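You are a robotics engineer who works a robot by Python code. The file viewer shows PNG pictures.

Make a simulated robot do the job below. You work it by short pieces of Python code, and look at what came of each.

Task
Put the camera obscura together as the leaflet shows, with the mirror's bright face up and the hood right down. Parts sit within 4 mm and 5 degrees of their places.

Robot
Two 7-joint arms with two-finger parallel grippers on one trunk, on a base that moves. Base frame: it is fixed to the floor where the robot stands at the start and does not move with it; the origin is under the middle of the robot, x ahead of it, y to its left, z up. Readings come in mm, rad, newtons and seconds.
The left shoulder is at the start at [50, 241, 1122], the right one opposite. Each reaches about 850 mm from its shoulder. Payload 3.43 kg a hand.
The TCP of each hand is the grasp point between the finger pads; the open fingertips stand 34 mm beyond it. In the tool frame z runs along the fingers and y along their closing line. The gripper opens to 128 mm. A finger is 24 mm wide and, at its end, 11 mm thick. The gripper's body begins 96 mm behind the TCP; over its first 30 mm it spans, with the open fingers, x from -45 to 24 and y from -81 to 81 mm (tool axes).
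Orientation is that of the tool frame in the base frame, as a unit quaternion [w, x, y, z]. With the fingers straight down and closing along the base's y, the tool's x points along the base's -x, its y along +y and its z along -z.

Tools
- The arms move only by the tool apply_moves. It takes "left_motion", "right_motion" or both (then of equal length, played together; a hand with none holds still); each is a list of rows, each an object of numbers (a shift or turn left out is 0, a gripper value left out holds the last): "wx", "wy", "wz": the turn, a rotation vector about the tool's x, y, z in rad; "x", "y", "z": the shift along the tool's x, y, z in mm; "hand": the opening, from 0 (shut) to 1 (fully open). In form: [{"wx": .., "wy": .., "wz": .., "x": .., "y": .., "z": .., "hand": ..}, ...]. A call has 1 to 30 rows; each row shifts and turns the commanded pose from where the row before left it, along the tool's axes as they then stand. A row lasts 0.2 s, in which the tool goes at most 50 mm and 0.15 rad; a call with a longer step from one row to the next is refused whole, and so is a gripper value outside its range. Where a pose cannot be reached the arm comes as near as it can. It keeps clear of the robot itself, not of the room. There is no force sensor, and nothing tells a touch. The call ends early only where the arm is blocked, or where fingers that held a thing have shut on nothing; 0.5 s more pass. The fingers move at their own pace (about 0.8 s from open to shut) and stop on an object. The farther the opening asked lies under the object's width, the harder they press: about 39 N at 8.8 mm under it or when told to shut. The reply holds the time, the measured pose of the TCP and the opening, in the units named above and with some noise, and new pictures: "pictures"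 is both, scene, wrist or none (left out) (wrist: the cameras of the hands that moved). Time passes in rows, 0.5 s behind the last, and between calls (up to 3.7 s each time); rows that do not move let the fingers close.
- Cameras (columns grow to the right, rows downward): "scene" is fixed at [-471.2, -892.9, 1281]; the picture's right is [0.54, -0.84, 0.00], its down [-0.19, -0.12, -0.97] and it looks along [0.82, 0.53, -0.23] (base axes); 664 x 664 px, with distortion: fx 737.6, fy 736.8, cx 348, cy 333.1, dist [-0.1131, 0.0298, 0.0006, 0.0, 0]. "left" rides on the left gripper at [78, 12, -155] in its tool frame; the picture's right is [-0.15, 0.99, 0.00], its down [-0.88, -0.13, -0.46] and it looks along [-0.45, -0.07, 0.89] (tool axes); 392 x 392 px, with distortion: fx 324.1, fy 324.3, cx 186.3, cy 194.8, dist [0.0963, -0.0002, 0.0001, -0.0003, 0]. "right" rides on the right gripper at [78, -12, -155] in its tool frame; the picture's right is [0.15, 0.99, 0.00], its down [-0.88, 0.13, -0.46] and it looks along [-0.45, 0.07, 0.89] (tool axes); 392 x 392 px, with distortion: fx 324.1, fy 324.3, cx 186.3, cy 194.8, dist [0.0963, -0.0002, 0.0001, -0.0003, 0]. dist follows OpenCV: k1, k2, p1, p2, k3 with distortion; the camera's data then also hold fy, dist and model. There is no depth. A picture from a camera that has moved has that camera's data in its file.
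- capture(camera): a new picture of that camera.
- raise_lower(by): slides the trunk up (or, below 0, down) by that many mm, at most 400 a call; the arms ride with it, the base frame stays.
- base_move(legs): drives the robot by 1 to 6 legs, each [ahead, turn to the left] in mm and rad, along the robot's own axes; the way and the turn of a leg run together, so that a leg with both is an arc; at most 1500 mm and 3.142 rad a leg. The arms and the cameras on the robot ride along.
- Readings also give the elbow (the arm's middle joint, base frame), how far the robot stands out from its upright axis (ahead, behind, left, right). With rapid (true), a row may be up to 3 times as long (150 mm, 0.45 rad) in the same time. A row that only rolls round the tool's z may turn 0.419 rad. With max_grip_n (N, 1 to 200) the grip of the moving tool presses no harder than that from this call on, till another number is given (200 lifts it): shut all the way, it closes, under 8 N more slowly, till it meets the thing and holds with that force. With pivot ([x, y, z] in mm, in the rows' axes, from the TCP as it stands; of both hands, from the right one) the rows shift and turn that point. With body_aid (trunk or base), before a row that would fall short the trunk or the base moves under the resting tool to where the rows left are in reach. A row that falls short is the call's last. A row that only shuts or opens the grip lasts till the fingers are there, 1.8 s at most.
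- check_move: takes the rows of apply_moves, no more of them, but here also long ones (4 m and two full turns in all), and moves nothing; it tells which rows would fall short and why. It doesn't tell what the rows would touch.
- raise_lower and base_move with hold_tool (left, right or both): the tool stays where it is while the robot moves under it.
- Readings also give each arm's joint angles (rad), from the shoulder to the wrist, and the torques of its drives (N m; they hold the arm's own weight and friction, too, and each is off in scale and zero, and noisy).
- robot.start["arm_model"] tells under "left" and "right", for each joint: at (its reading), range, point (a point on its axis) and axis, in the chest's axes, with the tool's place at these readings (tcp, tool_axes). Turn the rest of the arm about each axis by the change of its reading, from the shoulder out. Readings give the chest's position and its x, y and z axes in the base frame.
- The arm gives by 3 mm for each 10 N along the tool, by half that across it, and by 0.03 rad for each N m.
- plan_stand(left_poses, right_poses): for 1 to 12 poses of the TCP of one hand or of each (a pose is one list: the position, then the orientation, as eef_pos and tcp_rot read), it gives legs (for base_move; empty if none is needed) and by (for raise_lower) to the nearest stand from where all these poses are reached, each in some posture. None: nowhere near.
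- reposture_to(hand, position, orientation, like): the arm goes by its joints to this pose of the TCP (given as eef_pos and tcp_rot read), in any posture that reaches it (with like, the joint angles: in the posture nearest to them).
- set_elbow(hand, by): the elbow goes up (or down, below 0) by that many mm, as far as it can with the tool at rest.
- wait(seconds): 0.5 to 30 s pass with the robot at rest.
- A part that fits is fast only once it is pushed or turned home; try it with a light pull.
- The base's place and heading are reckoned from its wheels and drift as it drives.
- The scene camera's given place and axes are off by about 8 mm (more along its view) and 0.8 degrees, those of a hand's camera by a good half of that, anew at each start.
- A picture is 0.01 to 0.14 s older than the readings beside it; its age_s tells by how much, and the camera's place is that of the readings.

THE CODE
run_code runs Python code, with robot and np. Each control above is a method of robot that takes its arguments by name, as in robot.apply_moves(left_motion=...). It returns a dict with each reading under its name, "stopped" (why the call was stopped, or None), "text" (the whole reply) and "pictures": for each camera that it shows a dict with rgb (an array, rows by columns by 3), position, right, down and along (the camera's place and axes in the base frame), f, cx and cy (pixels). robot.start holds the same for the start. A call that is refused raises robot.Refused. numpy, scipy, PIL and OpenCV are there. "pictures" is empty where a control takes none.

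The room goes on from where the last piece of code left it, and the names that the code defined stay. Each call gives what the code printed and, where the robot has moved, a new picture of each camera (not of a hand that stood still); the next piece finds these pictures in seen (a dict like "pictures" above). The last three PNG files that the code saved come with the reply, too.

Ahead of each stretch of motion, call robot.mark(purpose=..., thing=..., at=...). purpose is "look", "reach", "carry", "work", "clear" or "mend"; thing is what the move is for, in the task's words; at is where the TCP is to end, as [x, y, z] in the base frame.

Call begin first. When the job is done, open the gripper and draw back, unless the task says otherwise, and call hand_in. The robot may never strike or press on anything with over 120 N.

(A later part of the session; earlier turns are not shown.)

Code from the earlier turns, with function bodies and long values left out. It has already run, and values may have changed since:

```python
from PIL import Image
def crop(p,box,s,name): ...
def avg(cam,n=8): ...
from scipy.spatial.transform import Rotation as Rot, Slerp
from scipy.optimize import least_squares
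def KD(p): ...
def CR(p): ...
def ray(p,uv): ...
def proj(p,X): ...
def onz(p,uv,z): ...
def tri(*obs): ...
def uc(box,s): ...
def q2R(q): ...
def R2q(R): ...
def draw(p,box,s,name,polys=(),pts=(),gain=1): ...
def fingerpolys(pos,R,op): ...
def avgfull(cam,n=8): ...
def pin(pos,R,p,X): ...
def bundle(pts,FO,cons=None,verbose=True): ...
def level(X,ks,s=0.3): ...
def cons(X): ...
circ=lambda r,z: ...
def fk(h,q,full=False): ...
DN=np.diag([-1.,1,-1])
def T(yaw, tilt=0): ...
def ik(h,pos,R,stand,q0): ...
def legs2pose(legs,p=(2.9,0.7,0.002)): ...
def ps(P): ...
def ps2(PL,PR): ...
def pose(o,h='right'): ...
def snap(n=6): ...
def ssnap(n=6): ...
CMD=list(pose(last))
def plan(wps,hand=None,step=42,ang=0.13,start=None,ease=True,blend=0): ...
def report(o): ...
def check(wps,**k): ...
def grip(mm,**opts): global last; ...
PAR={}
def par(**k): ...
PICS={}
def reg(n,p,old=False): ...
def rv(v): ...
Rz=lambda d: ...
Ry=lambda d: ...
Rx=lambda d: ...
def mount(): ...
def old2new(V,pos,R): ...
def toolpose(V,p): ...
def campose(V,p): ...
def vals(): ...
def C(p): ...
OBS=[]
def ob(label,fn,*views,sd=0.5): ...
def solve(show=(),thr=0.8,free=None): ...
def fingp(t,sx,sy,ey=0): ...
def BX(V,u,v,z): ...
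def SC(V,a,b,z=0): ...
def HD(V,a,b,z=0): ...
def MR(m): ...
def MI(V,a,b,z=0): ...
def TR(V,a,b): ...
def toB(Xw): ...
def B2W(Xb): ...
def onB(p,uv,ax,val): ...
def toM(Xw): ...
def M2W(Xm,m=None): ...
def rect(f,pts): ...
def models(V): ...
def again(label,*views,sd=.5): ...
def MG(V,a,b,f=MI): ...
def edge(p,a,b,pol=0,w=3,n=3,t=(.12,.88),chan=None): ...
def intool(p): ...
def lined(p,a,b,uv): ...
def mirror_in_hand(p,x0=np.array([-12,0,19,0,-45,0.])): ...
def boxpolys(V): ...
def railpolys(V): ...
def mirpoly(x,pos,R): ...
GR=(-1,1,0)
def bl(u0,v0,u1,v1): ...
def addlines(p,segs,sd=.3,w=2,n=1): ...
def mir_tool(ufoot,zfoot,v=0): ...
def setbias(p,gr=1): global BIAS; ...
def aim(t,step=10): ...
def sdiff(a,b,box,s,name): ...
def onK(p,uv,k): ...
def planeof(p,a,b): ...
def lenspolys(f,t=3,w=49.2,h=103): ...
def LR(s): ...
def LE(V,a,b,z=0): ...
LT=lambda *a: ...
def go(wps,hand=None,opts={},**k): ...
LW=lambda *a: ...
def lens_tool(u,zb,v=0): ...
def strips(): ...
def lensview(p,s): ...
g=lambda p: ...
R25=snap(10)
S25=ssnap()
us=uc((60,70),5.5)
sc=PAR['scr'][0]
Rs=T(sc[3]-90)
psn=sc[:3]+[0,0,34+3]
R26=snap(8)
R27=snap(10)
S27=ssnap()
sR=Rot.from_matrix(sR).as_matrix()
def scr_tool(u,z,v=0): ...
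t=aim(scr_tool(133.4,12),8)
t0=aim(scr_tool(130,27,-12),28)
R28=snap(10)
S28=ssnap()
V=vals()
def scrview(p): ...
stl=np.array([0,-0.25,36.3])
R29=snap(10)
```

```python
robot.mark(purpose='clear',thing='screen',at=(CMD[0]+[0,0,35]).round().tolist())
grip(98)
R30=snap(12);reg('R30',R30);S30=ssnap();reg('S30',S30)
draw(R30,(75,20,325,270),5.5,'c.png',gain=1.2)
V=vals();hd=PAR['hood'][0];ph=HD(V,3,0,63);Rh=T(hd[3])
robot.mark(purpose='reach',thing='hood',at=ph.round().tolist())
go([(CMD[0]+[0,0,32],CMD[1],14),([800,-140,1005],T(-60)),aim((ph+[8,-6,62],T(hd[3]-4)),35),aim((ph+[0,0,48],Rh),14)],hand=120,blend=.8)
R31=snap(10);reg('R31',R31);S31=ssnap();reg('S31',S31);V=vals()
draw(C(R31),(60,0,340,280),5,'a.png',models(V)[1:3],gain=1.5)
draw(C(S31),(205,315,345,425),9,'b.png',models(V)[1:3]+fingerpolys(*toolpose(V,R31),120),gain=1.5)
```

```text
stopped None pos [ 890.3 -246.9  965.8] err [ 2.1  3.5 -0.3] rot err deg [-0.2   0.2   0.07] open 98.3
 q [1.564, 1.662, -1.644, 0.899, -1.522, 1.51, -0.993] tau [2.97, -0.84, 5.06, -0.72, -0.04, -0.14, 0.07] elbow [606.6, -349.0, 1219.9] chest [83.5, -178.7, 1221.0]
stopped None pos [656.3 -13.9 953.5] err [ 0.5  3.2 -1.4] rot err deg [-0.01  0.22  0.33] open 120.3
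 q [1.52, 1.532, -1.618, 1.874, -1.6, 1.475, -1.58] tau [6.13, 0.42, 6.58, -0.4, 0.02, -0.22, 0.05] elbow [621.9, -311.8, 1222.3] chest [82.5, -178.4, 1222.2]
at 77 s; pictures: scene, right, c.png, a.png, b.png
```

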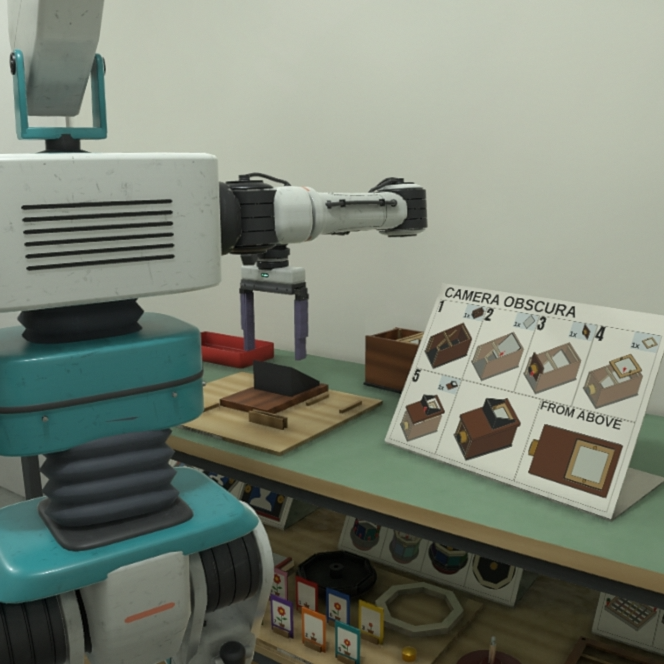

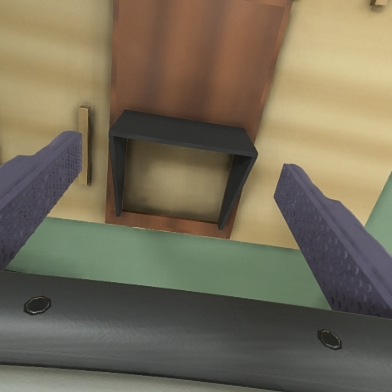

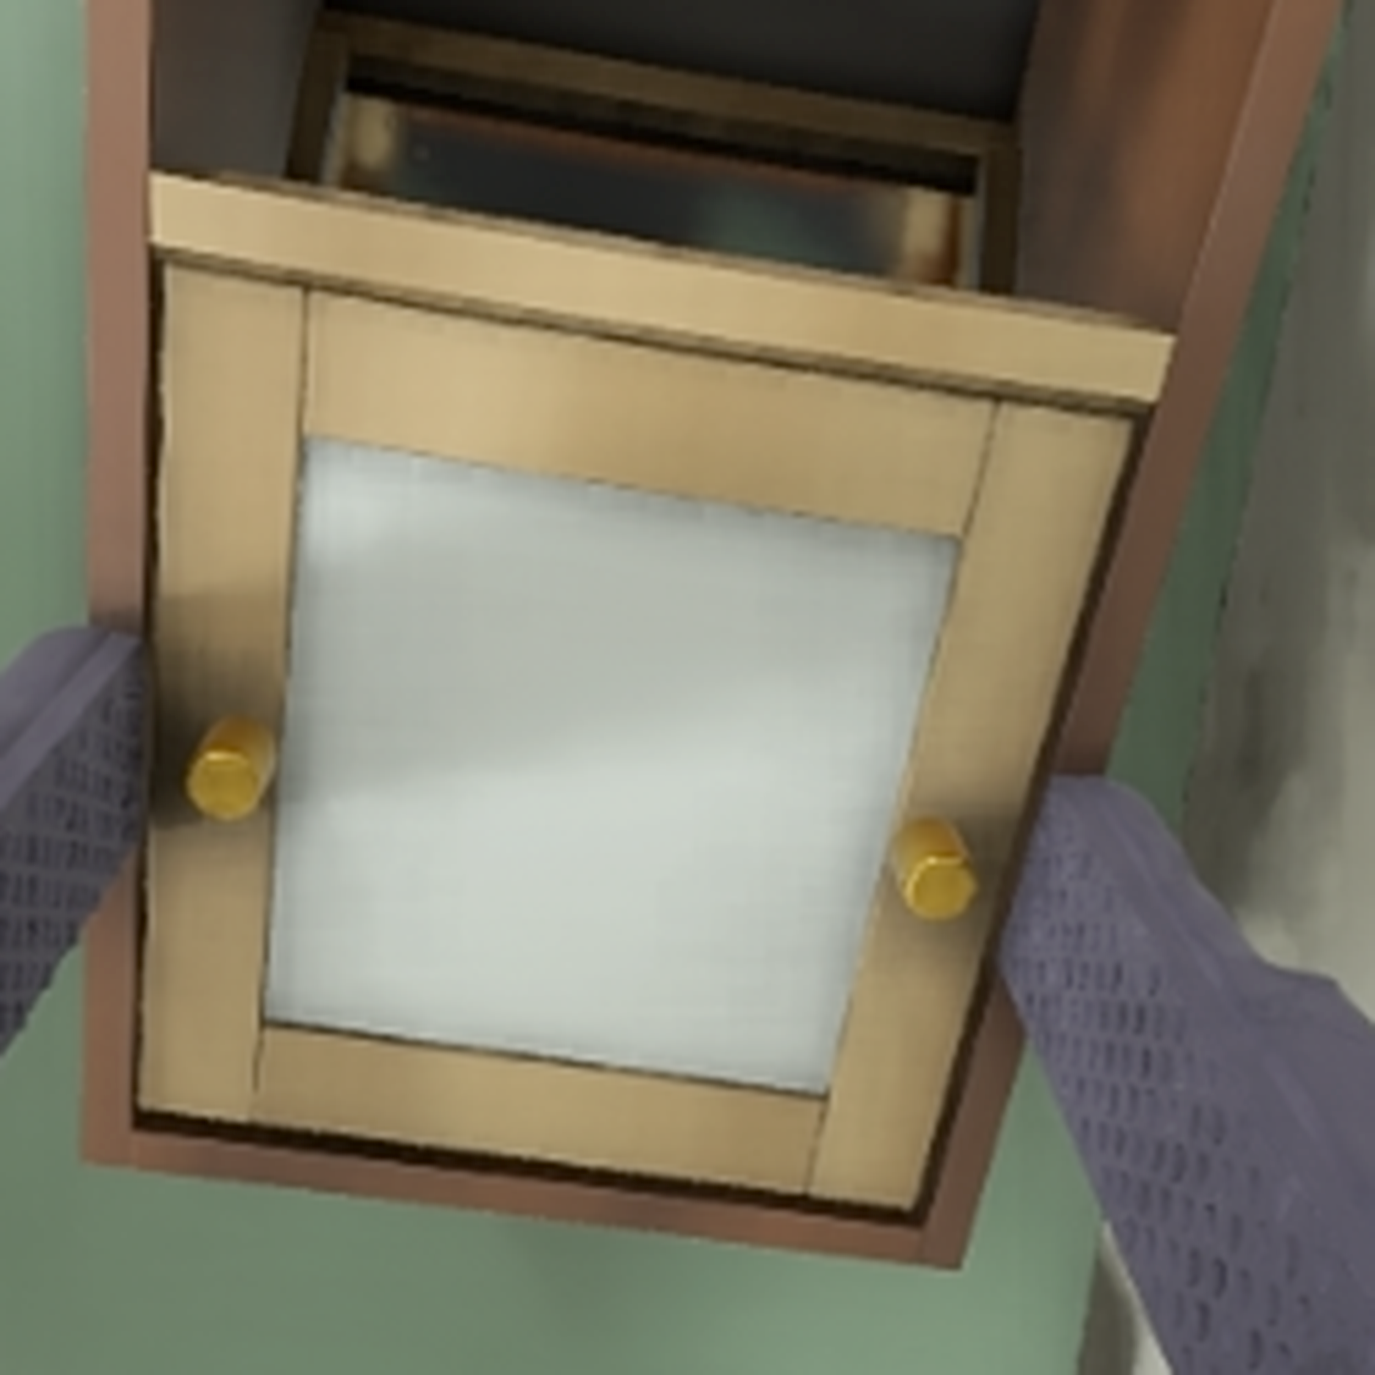

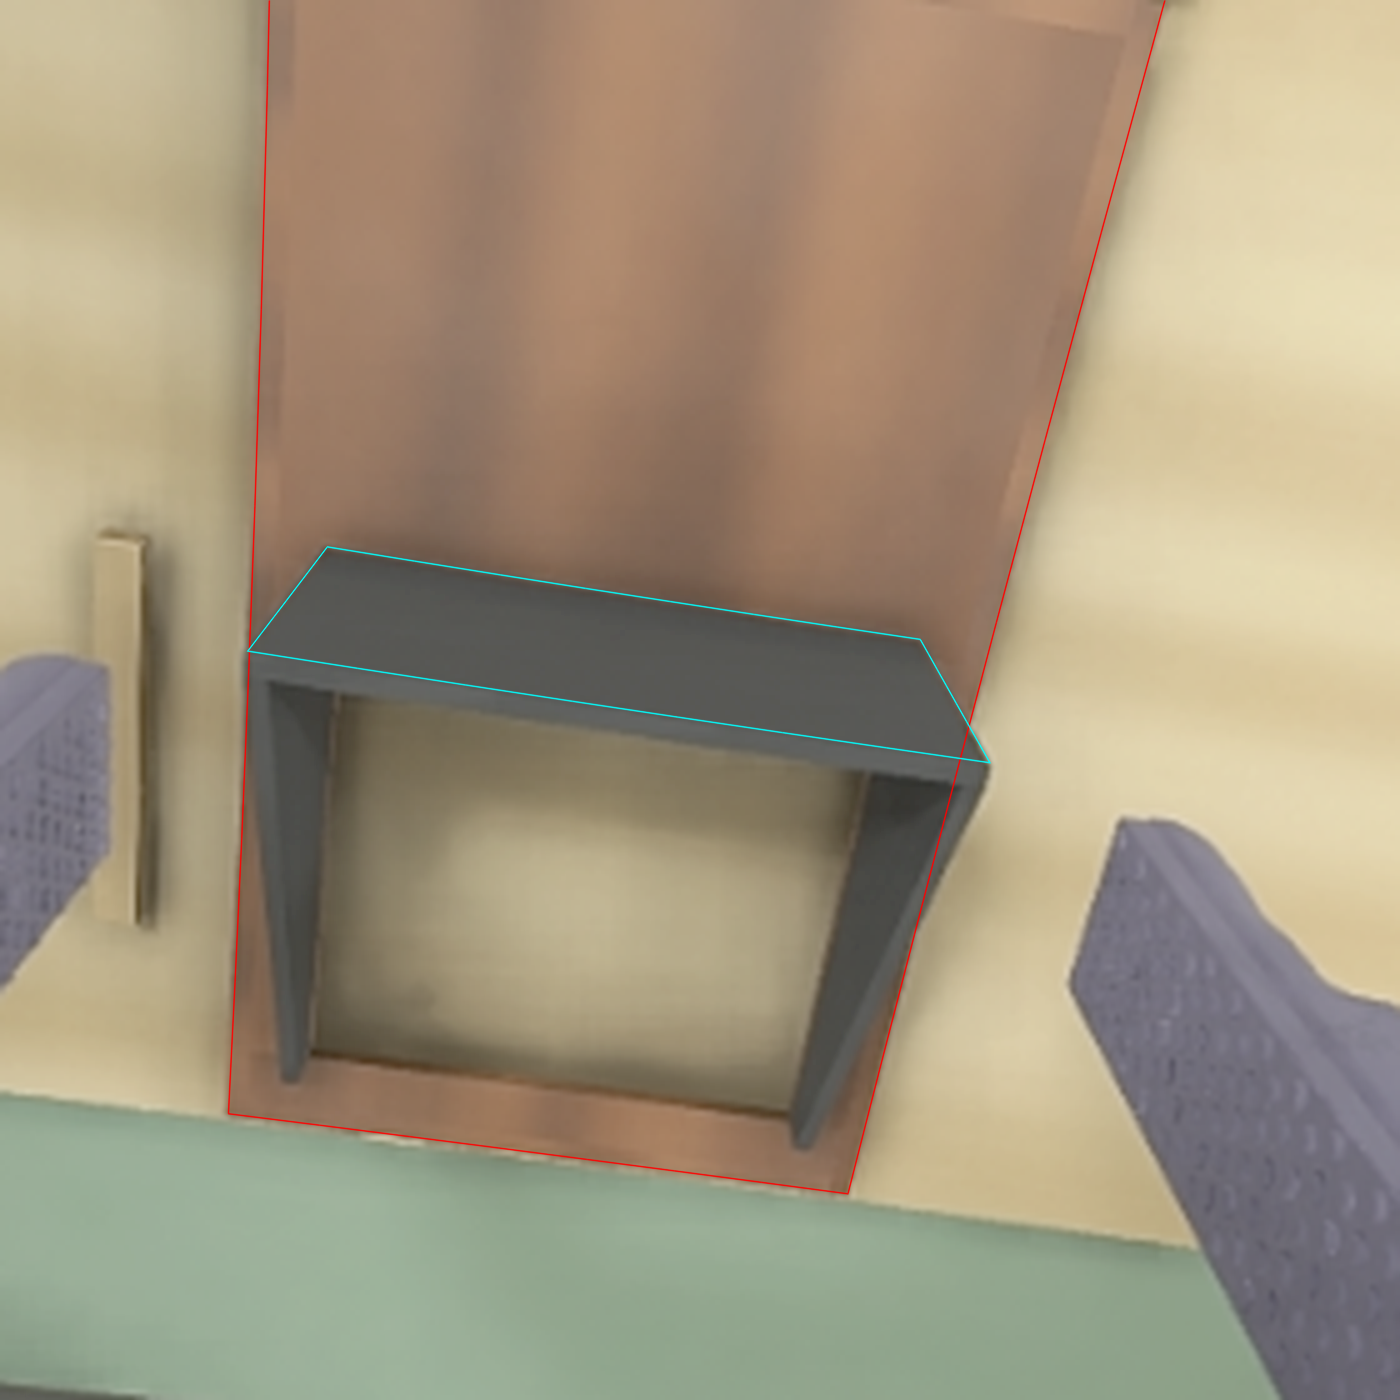

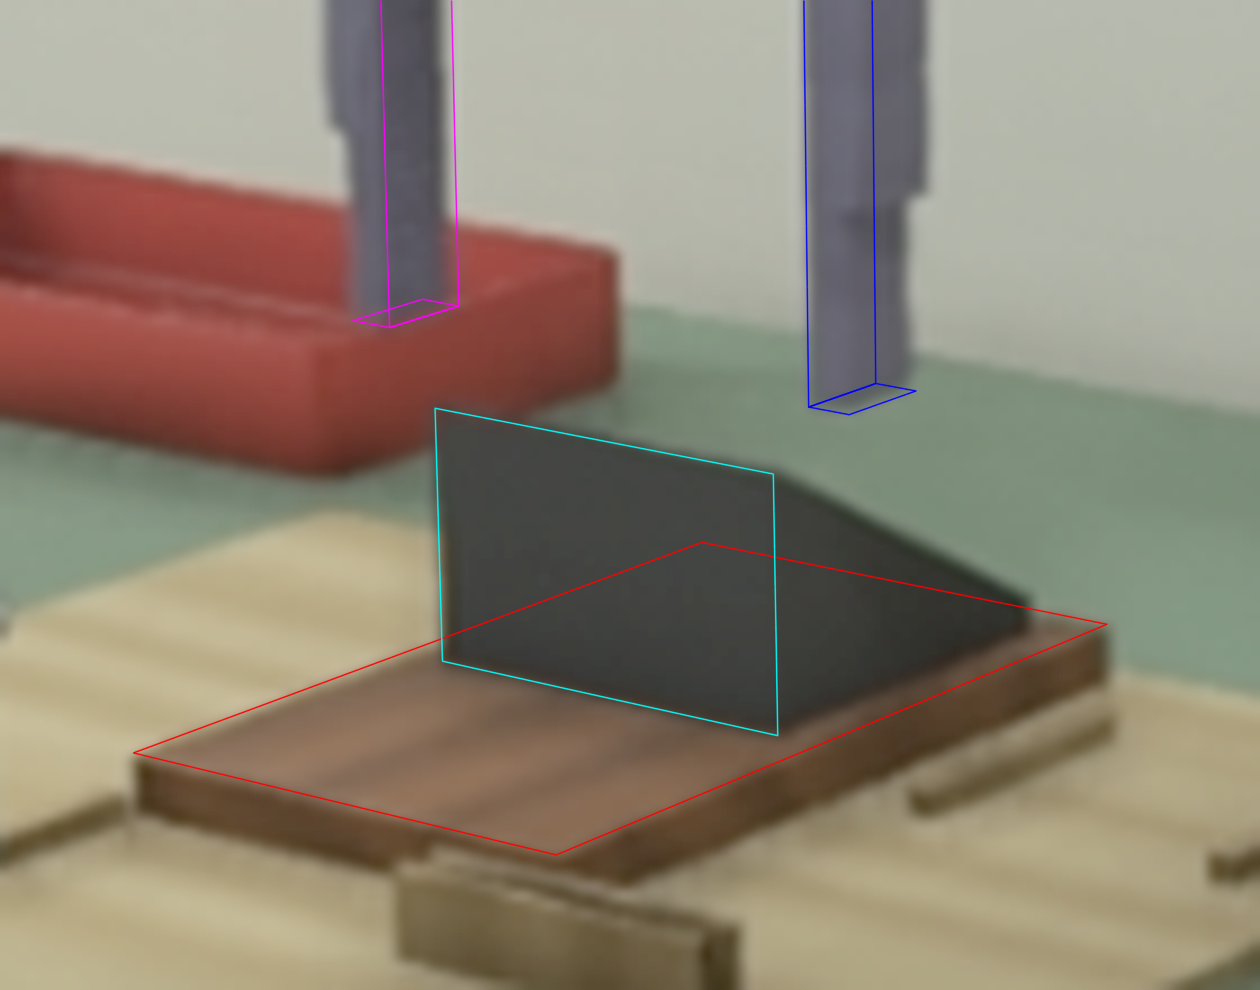

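```python
uh=uc((60,0),5);u30=uc((75,20),5.5)
again('h fr',(R31,uh(228,1115)),sd=.3);again('h fl',(R31,uh(848,1195)),sd=.3);again('h wr0',(R31,uh(326,547)));again('h wl0',(R31,uh(920,640)));again('h wr1',(R31,uh(246,651)));again('h wl1',(R31,uh(992,763)))
V=vals()
for p,segs in((R31,[(-95,-1,-15,-1),(-95,1,-15,1),(30,-1,95,-1)]),):
    for a0,b0,a1_,b1 in segs:
        fn=lambda V,a0=a0,b0=b0,a1_=a1_,b1=b1:[HD(V,a0,b0*V['hd'][1]),HD(V,a1_,b1*V['hd'][1])]
        ob('hl',fn,*[(p,uv) for uv in edge(C(p),*fn(V),w=1.5,n=2,t=(0,1))],sd=.25)
again('b bn',(R30,u30(80,1162)),sd=.3);again('b bf',(R30,u30(963,1271)),sd=.3);again('b bni',(R30,u30(131,1130)),sd=.3);again('b bfi',(R30,u30(927,1228)),sd=.3)
addlines(R30,[(62,'-o',112,'-o',GR),(58,'-i',72,'-i'),(56,'o',110,'o',GR)])
par(sb=([133.4,0,-2,0],[3,3,1,1]),gl=([35,35,11.5],[3,3,1]))
def SB(V,a,b,z=0): s=V['sb'];return BX(V,*(s[:3]+Rz(s[3])@np.array([a,b,z])))
for a,b,uv in[(-1,-1,(299,433)),(-1,1,(961,536)),(1,-1,(264,1026)),(1,1,(828,1100))]: ob(f'gc{a}{b}',lambda V,a=a,b=b:SB(V,a*V['gl'][0],b*V['gl'][1]),(R30,u30(*uv)),sd=.3)
for a,b,uv in[(-1,-1,(165,263)),(-1,1,(1133,418)),(1,-1,(139,1107)),(1,1,(914,1209))]: ob(f'sc{a}{b}',lambda V,a=a,b=b:SB(V,a*V['sd_'][1],b*V['sd_'][0]),(R30,u30(*uv)),sd=.3)
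for b,uv in[(-1,(224,787)),(1,(941,887))]: ob(f'sk{b}',lambda V,b=b:SB(V,0,b*V['sd_'][2],V['gl'][2]),(R30,u30(*uv)),sd=.3)
used={o_[2]['name'] for o_ in OBS}
allp=dict(PICS)
for n in list(PICS):
    if n not in used: PICS.pop(n)
solve(['right','box','bd','hood','hd','sb','gl'],free=[k for k in PAR if not k.startswith('own') or k[3:] in used],thr=1.4)
setbias(R31,.6)
V=vals();hd=PAR['hood'][0];ph=HD(V,1,0,63);Rh=T(hd[3])
robot.mark(purpose='reach',thing='hood',at=ph.round().tolist())
go([aim((ph,Rh),14)],hand=112)
R32=snap(8);reg('R32',R32)
grip(0,max_grip_n=35)
R33=snap(10);reg('R33',R33);S33=ssnap();reg('S33',S33);V=vals()
draw(C(R33),(60,0,340,280),5,'a.png',models(V)[1:3],gain=1.5)
sdiff(S31,S33,(215,355,335,420),7,'b.png')
for p in (R32,R33):
    tp=toolpose(V,p);print(tp[1].T@(hd[:3]-tp[0]),(tp[1].T@Rz(hd[3])).round(4).tolist())
```

```text
right [ 4.07  1.09  2.97  0.04 -3.   -7.61] +- [0.3 0.4 0.7 0.9 1.  1. ]
box [ 911.12 -115.85  930.67  -98.74] +- [0.2 0.3 0.8 0.1]
bd [189.65  56.03  50.17 103.54   5.55] +- [0.4 0.1 0.1 0.8 0.2]
hood [655.71 -14.21 843.29  -2.13] +- [0.3 0.2 0.7 0.1]
hd [99.51 60.35 -9.79 48.59 59.75  4.  ] +- [0.2 0.1 0.2 0.1 0.4 2. ]
sb [133.    -0.31  -1.59  -0.25] +- [0.4 0.1 0.6 0.1]
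gl [35.12 34.78 11.27] +- [0.1 0.1 0.3]
cost 99.59751585861477 415
bias [ 0.72  3.09 -0.55] [0.02 0.09 0.24]
stopped None pos [655.6 -15.9 905.8] err [-0.4  1.4 -1. ] rot err deg [0.03 0.31 0.19] open 112.2
 q [1.422, 1.513, -1.672, 1.85, -1.646, 1.332, -1.578] tau [6.19, 1.27, 6.58, -0.07, -0.08, -0.14, 0.04] elbow [626.2, -306.6, 1212.4] chest [82.5, -178.5, 1222.2]
stopped None pos [655.6 -15.9 905.9] err [-0.4  1.4 -0.9] rot err deg [0.03 0.31 0.19] open 97.2
 q [1.422, 1.513, -1.672, 1.85, -1.646, 1.332, -1.578] tau [6.36, 1.18, 6.55, 0.12, -0.15, -0.18, 0.14] elbow [626.2, -306.6, 1212.4] chest [82.5, -178.5, 1222.2]
[ 0.1   2.34 63.09] [[-1.0, 0.0007, 0.0027], [0.0007, 1.0, 0.0006], [-0.0027, 0.0006, -1.0]]
[ 0.09  2.29 63.19] [[-1.0, 0.0005, 0.0027], [0.0005, 1.0, 0.0009], [-0.0027, 0.0009, -1.0]]
at 80 s; pictures: scene, right, a.png, b.png
```

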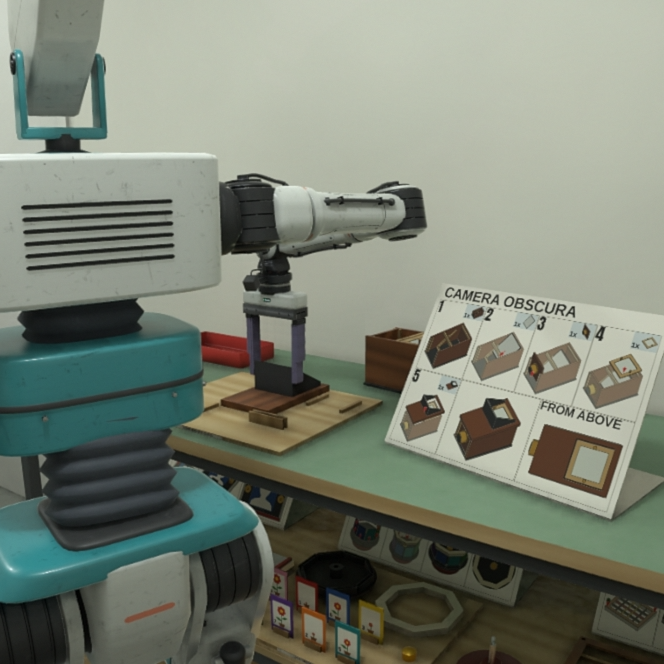

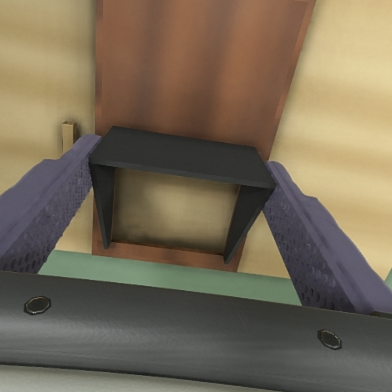

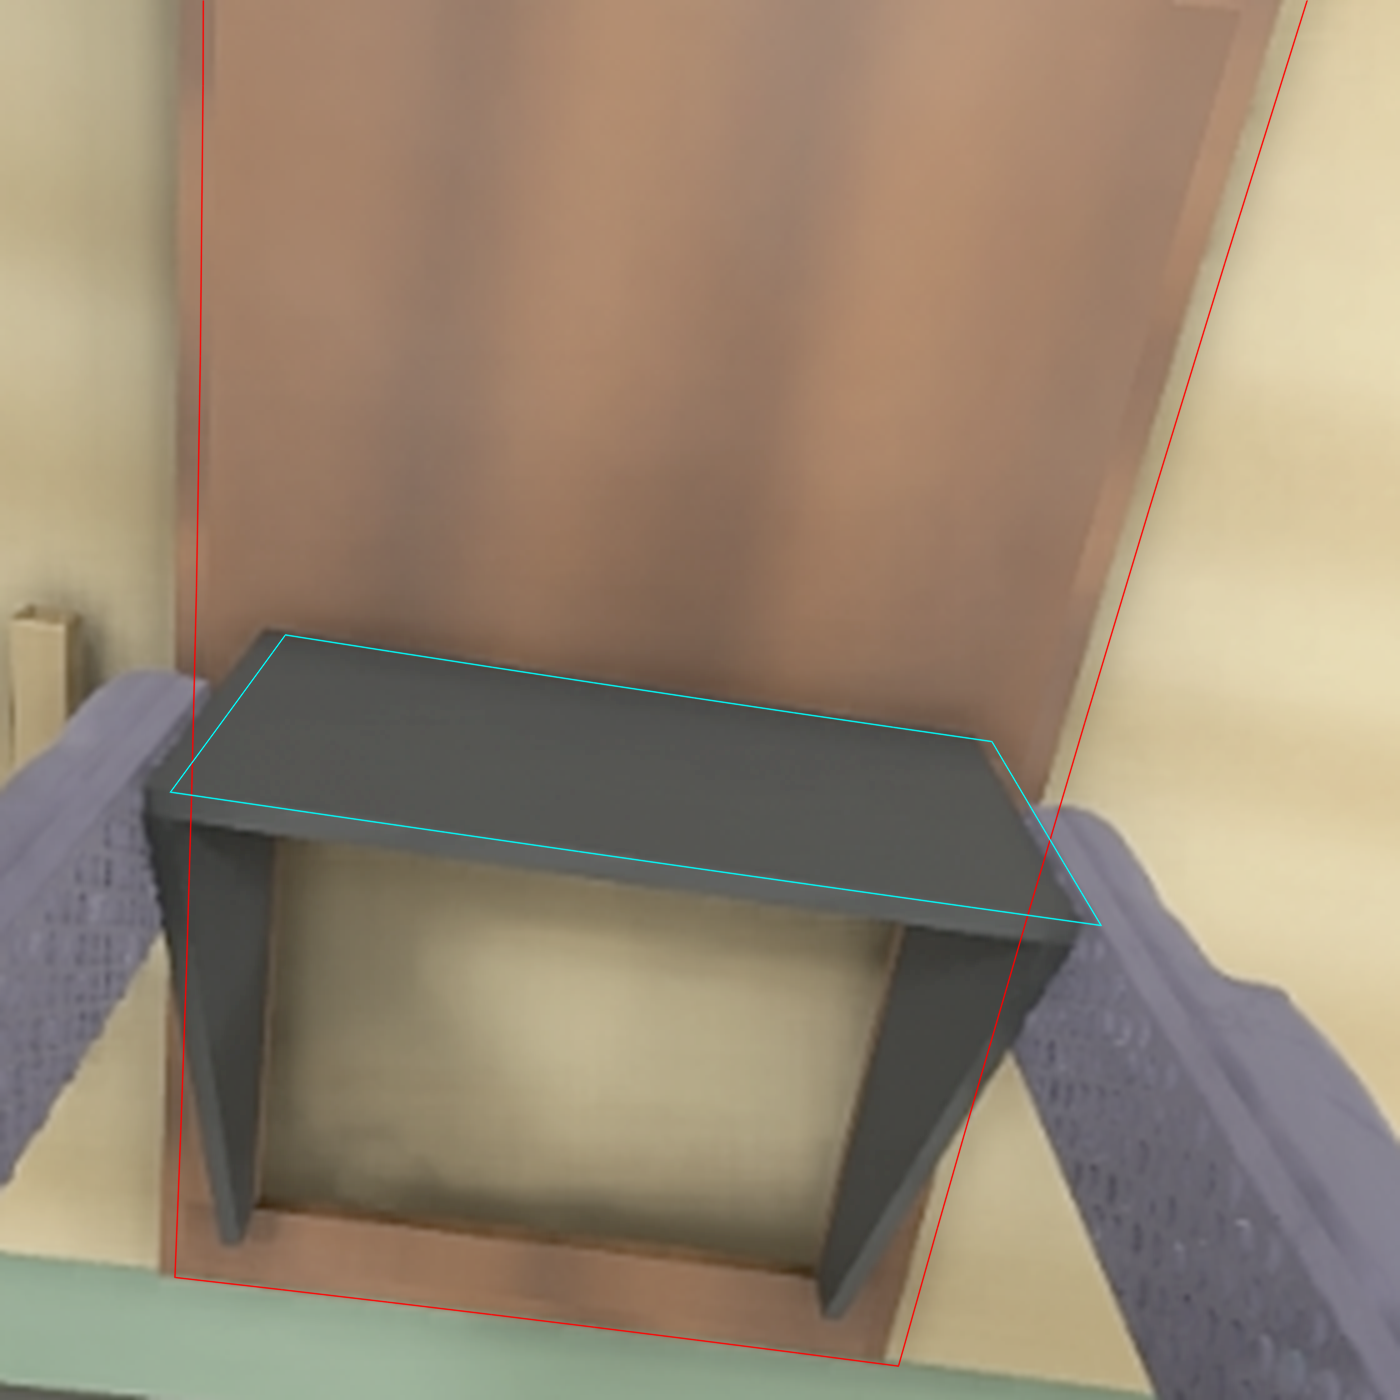

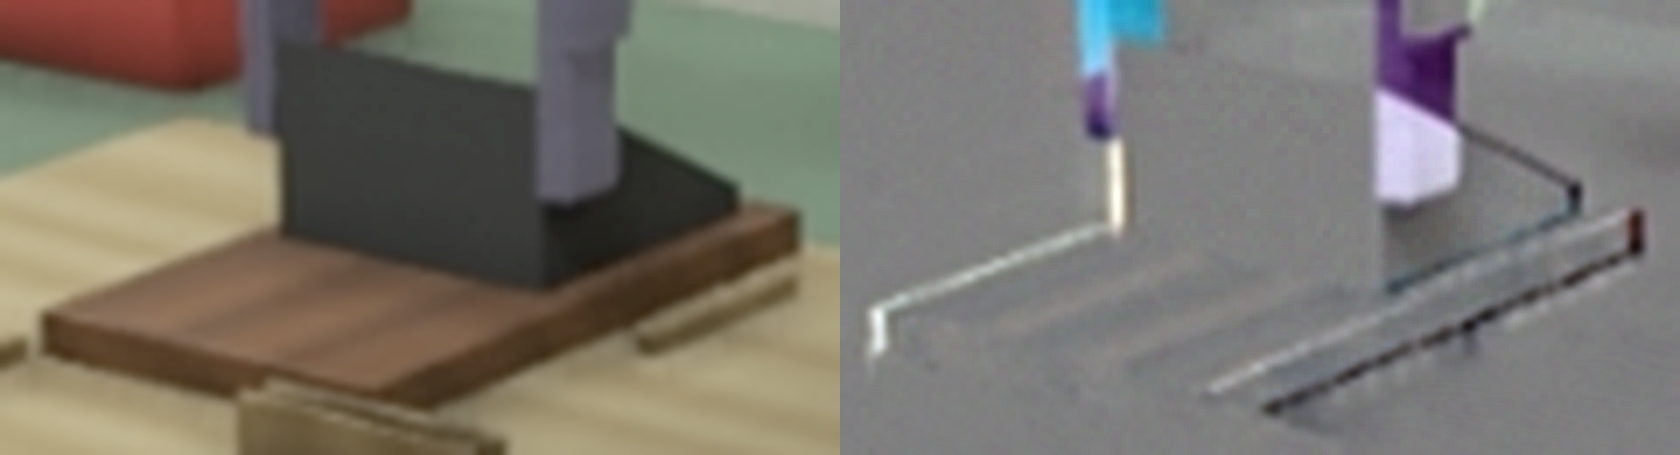

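```python
def HT(x): 
    R=rv(np.radians(x[3:]))@DN;return lambda *a:x[:3]+R@np.array(a,float)
def hood_in_hand(p,x0,prior=None,back=True):
    q=intool(p);h=PAR['hd'][0];x=np.array(x0,float);pr=x.copy() if prior is None else prior
    segs=[((-88,-h[1],0),(-12,-h[1],0)),((-88,h[1],0),(-12,h[1],0)),((70,-h[1],0),(95,-h[1],0)),((h[0],-55,0),(h[0],55,0)),((h[2],-44,0),(h[2],44,0))]
    for w in (3,1.5):
        E=[(s_,uv) for s_ in segs for uv in edge(q,HT(x)(*s_[0]),HT(x)(*s_[1]),w=w,n=1 if s_[0][0]==70 else 3,t=(0,1),chan=(0,1,0))]
        s=least_squares(lambda x:np.concatenate([[lined(q,HT(x)(*s_[0]),HT(x)(*s_[1]),uv)/.2 for s_,uv in E],(x-pr)/[2,2,.6,.2,.2,1]]),x,loss='soft_l1');x=s.x
    print('hood in hand',x,(s.fun[:-6]*.2).round(1));return x
hh0=np.array([0.3,0,63.1,0,-.1,0]);hh=hood_in_hand(R33,hh0)
def hood_tool(z,u=None,v=0):
    u=PAR['bd'][0][0]/2 if u is None else u
    Rt=Rz(PAR['box'][0][3])@(rv(np.radians(hh[3:]))@DN).T;return B2W([u,v,z])-Rt@hh[:3],Rt
BIAS=(np.array([2.0,3.0,-.6]),rv(np.radians([-.13,.13,.1])))
robot.mark(purpose='carry',thing='hood',at=hood_tool(4)[0].round().tolist())
go([(CMD[0]+[0,0,45],CMD[1],16),([700,-45,1025],T(-25),30),([850,-185,1040],T(-94),30),aim(hood_tool(36),16),aim(hood_tool(20),6)],blend=.8,ang=.12)
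R34=snap(12);reg('R34',R34);S34=ssnap(8);reg('S34',S34);hh2=hood_in_hand(R34,hh,hh0)
def hoodview(p,s,x=None):
    V=vals();tp=toolpose(V,p);h=V['hd'];x=hh if x is None else x;HW=lambda *a:tp[0]+tp[1]@HT(x)(*a)
    poly=[HW(a*h[0],b*h[1],0) for a,b in[(-1,-1),(-1,1),(1,1),(1,-1),(-1,-1)]];print(toB(poly[:4]))
    g=[SB(V,a*V['gl'][0],b*V['gl'][1]) for a,b in[(-1,-1),(-1,1),(1,1),(1,-1),(-1,-1)]]
    draw(C(p),(80,150,280,285),7,'a.png',[poly,g],pts=[SB(V,0,b*V['sd_'][2],V['gl'][2]) for b in(-1,1)],gain=1.4)
    sk=[HW(-h[0],-h[1],0),HW(-h[0],-h[1],-14.5),HW(h[0],-h[1],-14.5)]
    Image.fromarray(np.hstack([draw(C(s),(355,285,435,400),9,None,gain=1.4),draw(C(s),(355,285,435,400),9,None,boxpolys(V)+[poly,sk],gain=1.4)])).save('b.png')
hoodview(R34,S34)
```

```text
hood in hand [ 0.81 -0.37 62.62  0.04 -0.26 -0.09] [-0.3  1.9  0.  -0.  -0.   0.1 -0.1  0.1  0.1 -0.  -0.1  0.  -0. ]
stopped None pos [ 897.3 -211.2 1014.9] err [2.4 2.5 1. ] rot err deg [-0.05  0.18  0.17] open 97.2
 q [1.606, 1.567, -1.482, 0.838, -1.649, 1.662, -0.972] tau [4.01, -1.65, 4.85, -0.06, 0.0, -0.25, 0.05] elbow [619.5, -323.5, 1223.5] chest [82.6, -178.4, 1221.9]
hood in hand [ 4.21  0.15 60.87 -0.04 -1.65 -0.34] [-0.1 -0.   0.3  0.  -0.6  0.4 -0.1 -0.   0.1  0.1 -0.1  0.2 -0.4]
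[[ -4.34 -59.43  21.45]
 [ -4.62  61.27  21.35]
 [194.4   61.72  21.42]
 [194.68 -58.97  21.52]]
at 85 s; pictures: scene, right, a.png, b.png
```

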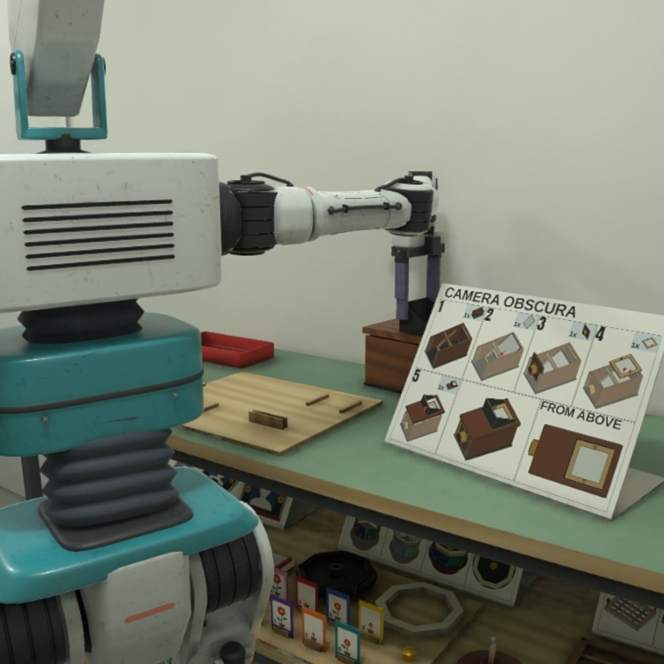

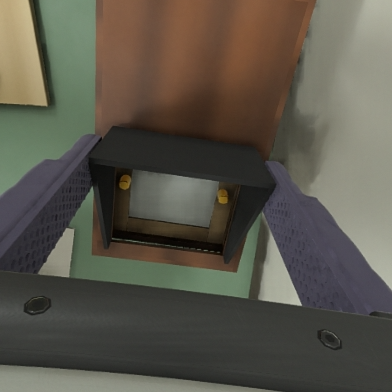

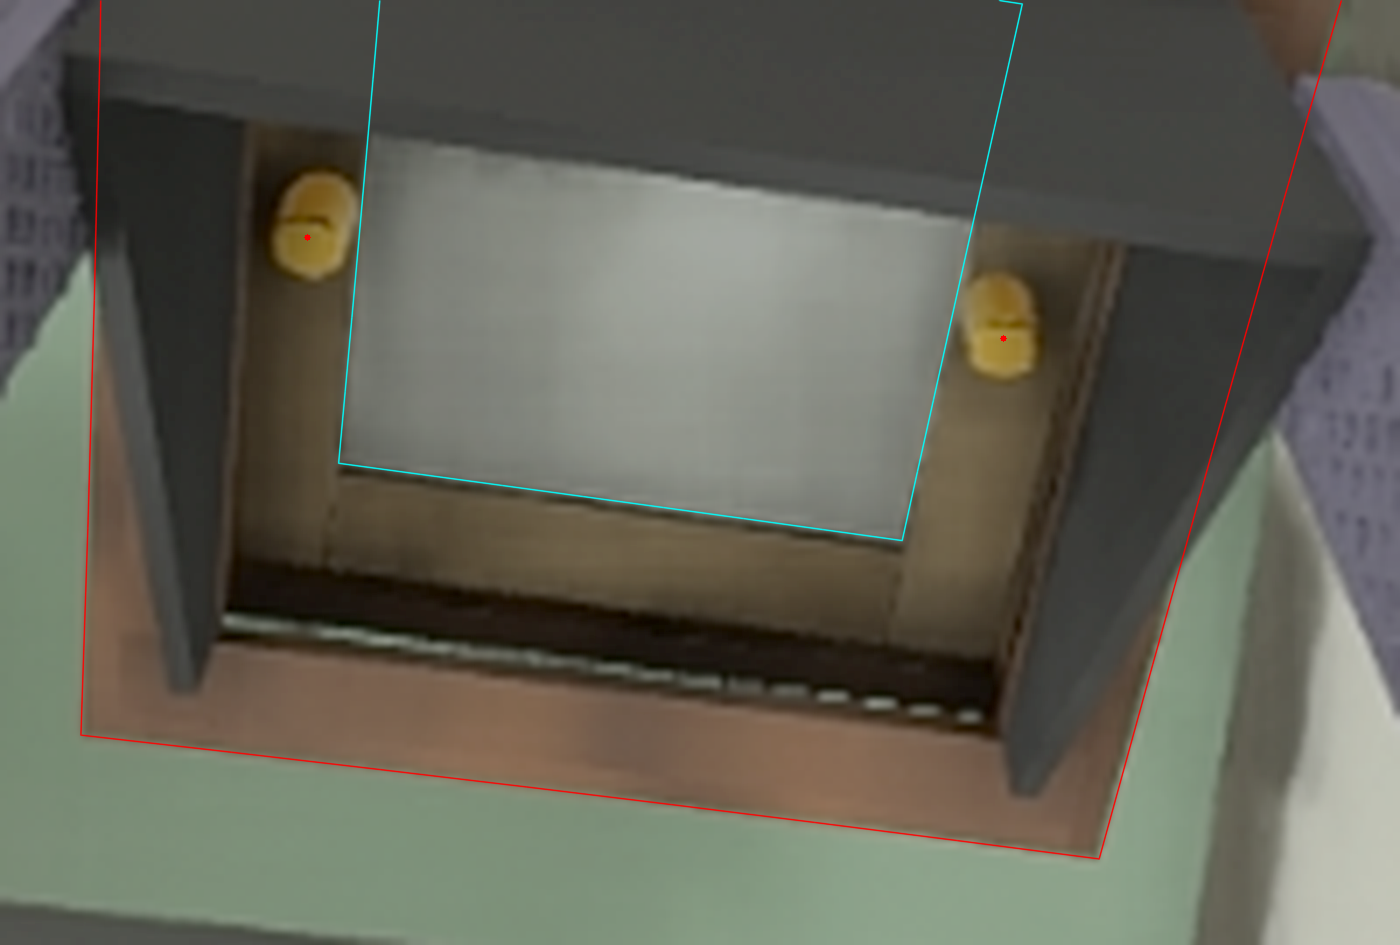

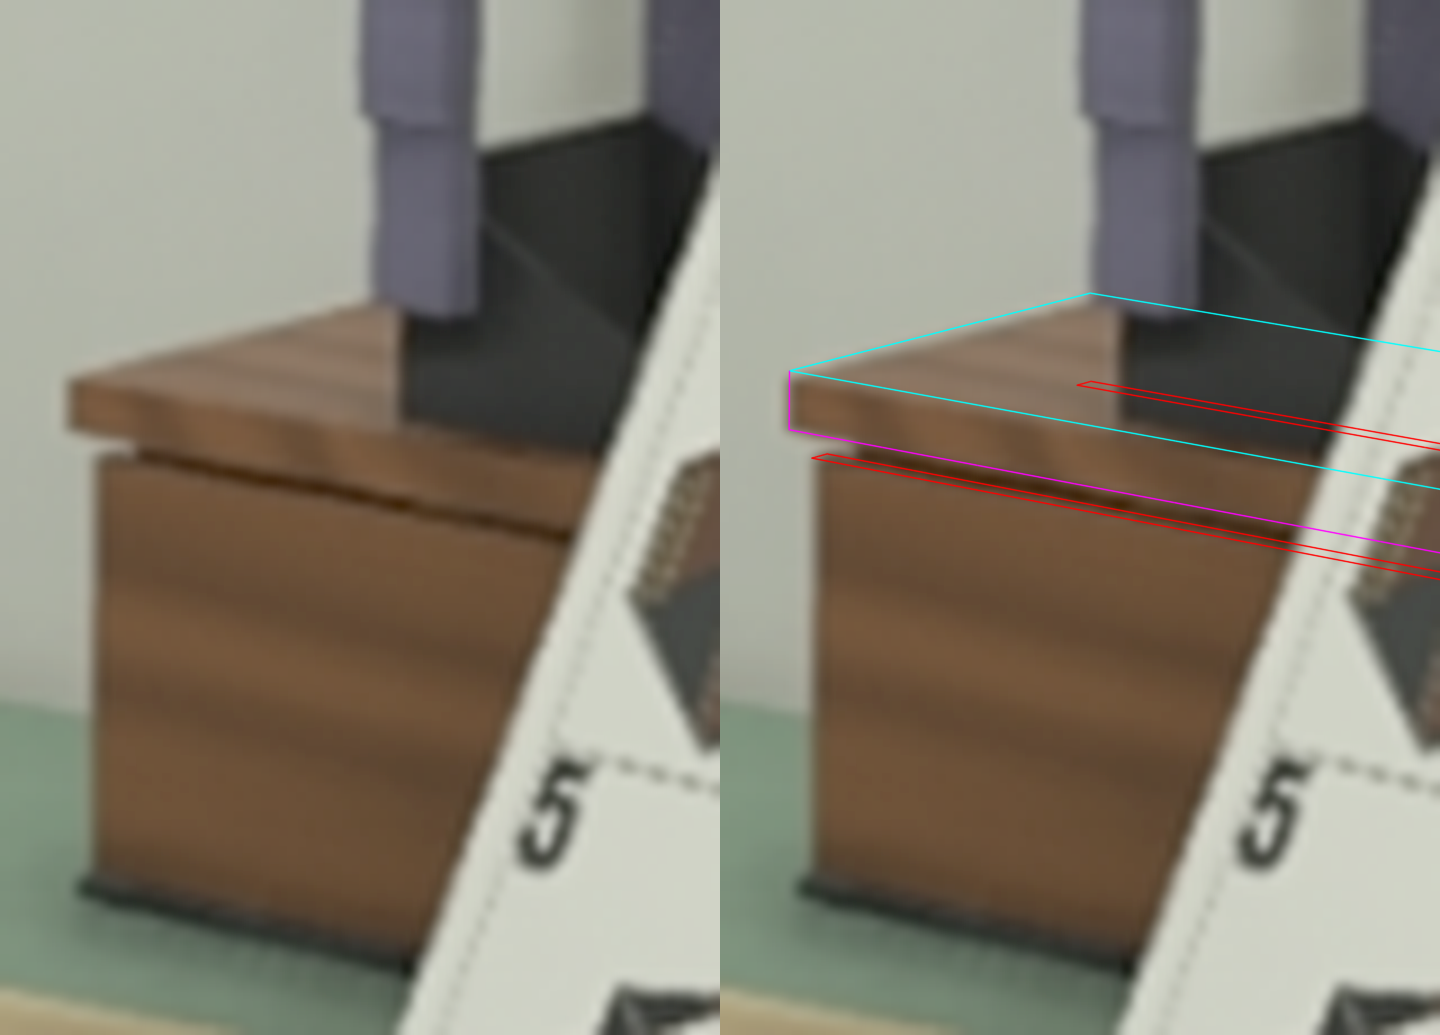

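```python
A=draw(R33,(80,0,330,285),3.4,None,gain=1.5);B=draw(R34,(80,0,330,285),3.4,None,gain=1.5)
ck=((np.indices(A.shape[:2])//60).sum(0)%2)[...,None]
Image.fromarray(np.hstack([np.where(ck,A,B),np.clip(128+2*(B.astype(int)-A),0,255).astype(np.uint8)])).save('c.png')
h=PAR['hd'][0];q=intool(R33);q4=intool(R34);u7=uc((80,150),7)
CO=[((h[0],-h[1],0),uh(160,1274)),((h[0],h[1],0),uh(886,1361)),((h[2],-h[3],0),uh(264,629)),((h[2],h[3],0),uh(975,738)),((h[2],-h[3],h[4]),uh(143,787)),((h[2],h[3],h[4]),uh(1081,921)),
    ((h[0],-h[1],0),u7(84,734)),((h[0],h[1],0),u7(1100,857)),((h[2],-h[3],h[4]),u7(60,52)),((h[2],h[3],h[4]),u7(1373,238))]
sides=[((-88,sg*h[1],0),(-15,sg*h[1],0)) for sg in(-1,1)]
E=[(s_,uv) for s_ in sides for qq,ch in((q,None),(q4,None),(q4,GR)) for uv in edge(qq,HT(hh)(*s_[0]),HT(hh)(*s_[1]),w=1.2,n=2,t=(0,1),chan=ch)]
s=least_squares(lambda x:np.concatenate([np.ravel([(proj(q,HT(x)(*a))[0]-uv)/.3 for a,uv in CO]),[lined(q,HT(x)(*s_[0]),HT(x)(*s_[1]),uv)/.3 for s_,uv in E],(x-hh0)/[2,2,.6,.2,.2,1]]),hh,loss='soft_l1')
print(s.x,(s.fun*.3).round(1));hh=s.x
again('sk-1',(R34,u7(308,247)),sd=.4);again('sk1',(R34,u7(1006,351)),sd=.4);again('gc1-1',(R34,u7(339,471)),sd=.3);again('gc11',(R34,u7(905,548)),sd=.3)
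V=vals()
for sg in(-1,1):
    fn=lambda V,sg=sg:[SB(V,8,sg*V['gl'][1]),SB(V,32,sg*V['gl'][1])]
    for p in(R30,R34): ob('gside',fn,*[(p,uv) for uv in edge(C(p),*fn(V),w=1.5,n=1,t=(0,1))],sd=.3)
solve(['ownR34','sb'],free=['ownR34','sb','gl'],thr=1.4)
print([(o_[2]['name'],round(lined(C(o_[2]),*o_[1](vals()),o_[3]),2)) for o_ in OBS if o_[0]=='gside'])
hoodview(R34,S34);setbias(R34,.8)
V=vals();print(proj(C(R34),TR(V,1,-1)))
```

```text
[ 0.56 -0.23 62.78  0.09 -0.03 -0.14] [-0.1  0.1 -0.2  0.1  0.2  0.1 -0.  -0.5  0.1  0.1 -0.4 -0.3 -0.1  0.1 -0.1 -0.1  0.1  0.1 -0.3 -0.1  1.7  0.2 -0.5 -0.1 -0.4 -0.1  0.1  0.2 -0.7
  0.4  0.1  0.3  0.  -0.  -0.2  0.1  0.1 -0. ]
ownR34 [-0.13  0.8  -0.45  0.16  0.52  0.05] +- [0.2 0.3 0.4 1.2 1.2 1.1]
sb [132.99  -0.33  -1.59  -0.26] +- [0.1 0.1 0.2 0.1]
cost 85.42320191781774 427
[('R30', np.float64(-0.13)), ('R34', np.float64(0.12)), ('R30', np.float64(0.66)), ('R34', np.float64(0.31))]
[[ -4.83 -59.65  21.35]
 [ -5.22  61.04  21.12]
 [193.8   61.69  20.29]
 [194.19 -59.01  20.52]]
bias [3.03 3.43 0.38] [-0.09  0.15  0.18]
[[ 47.5  105.55]]
at 85 s; pictures: c.png, a.png, b.png
```

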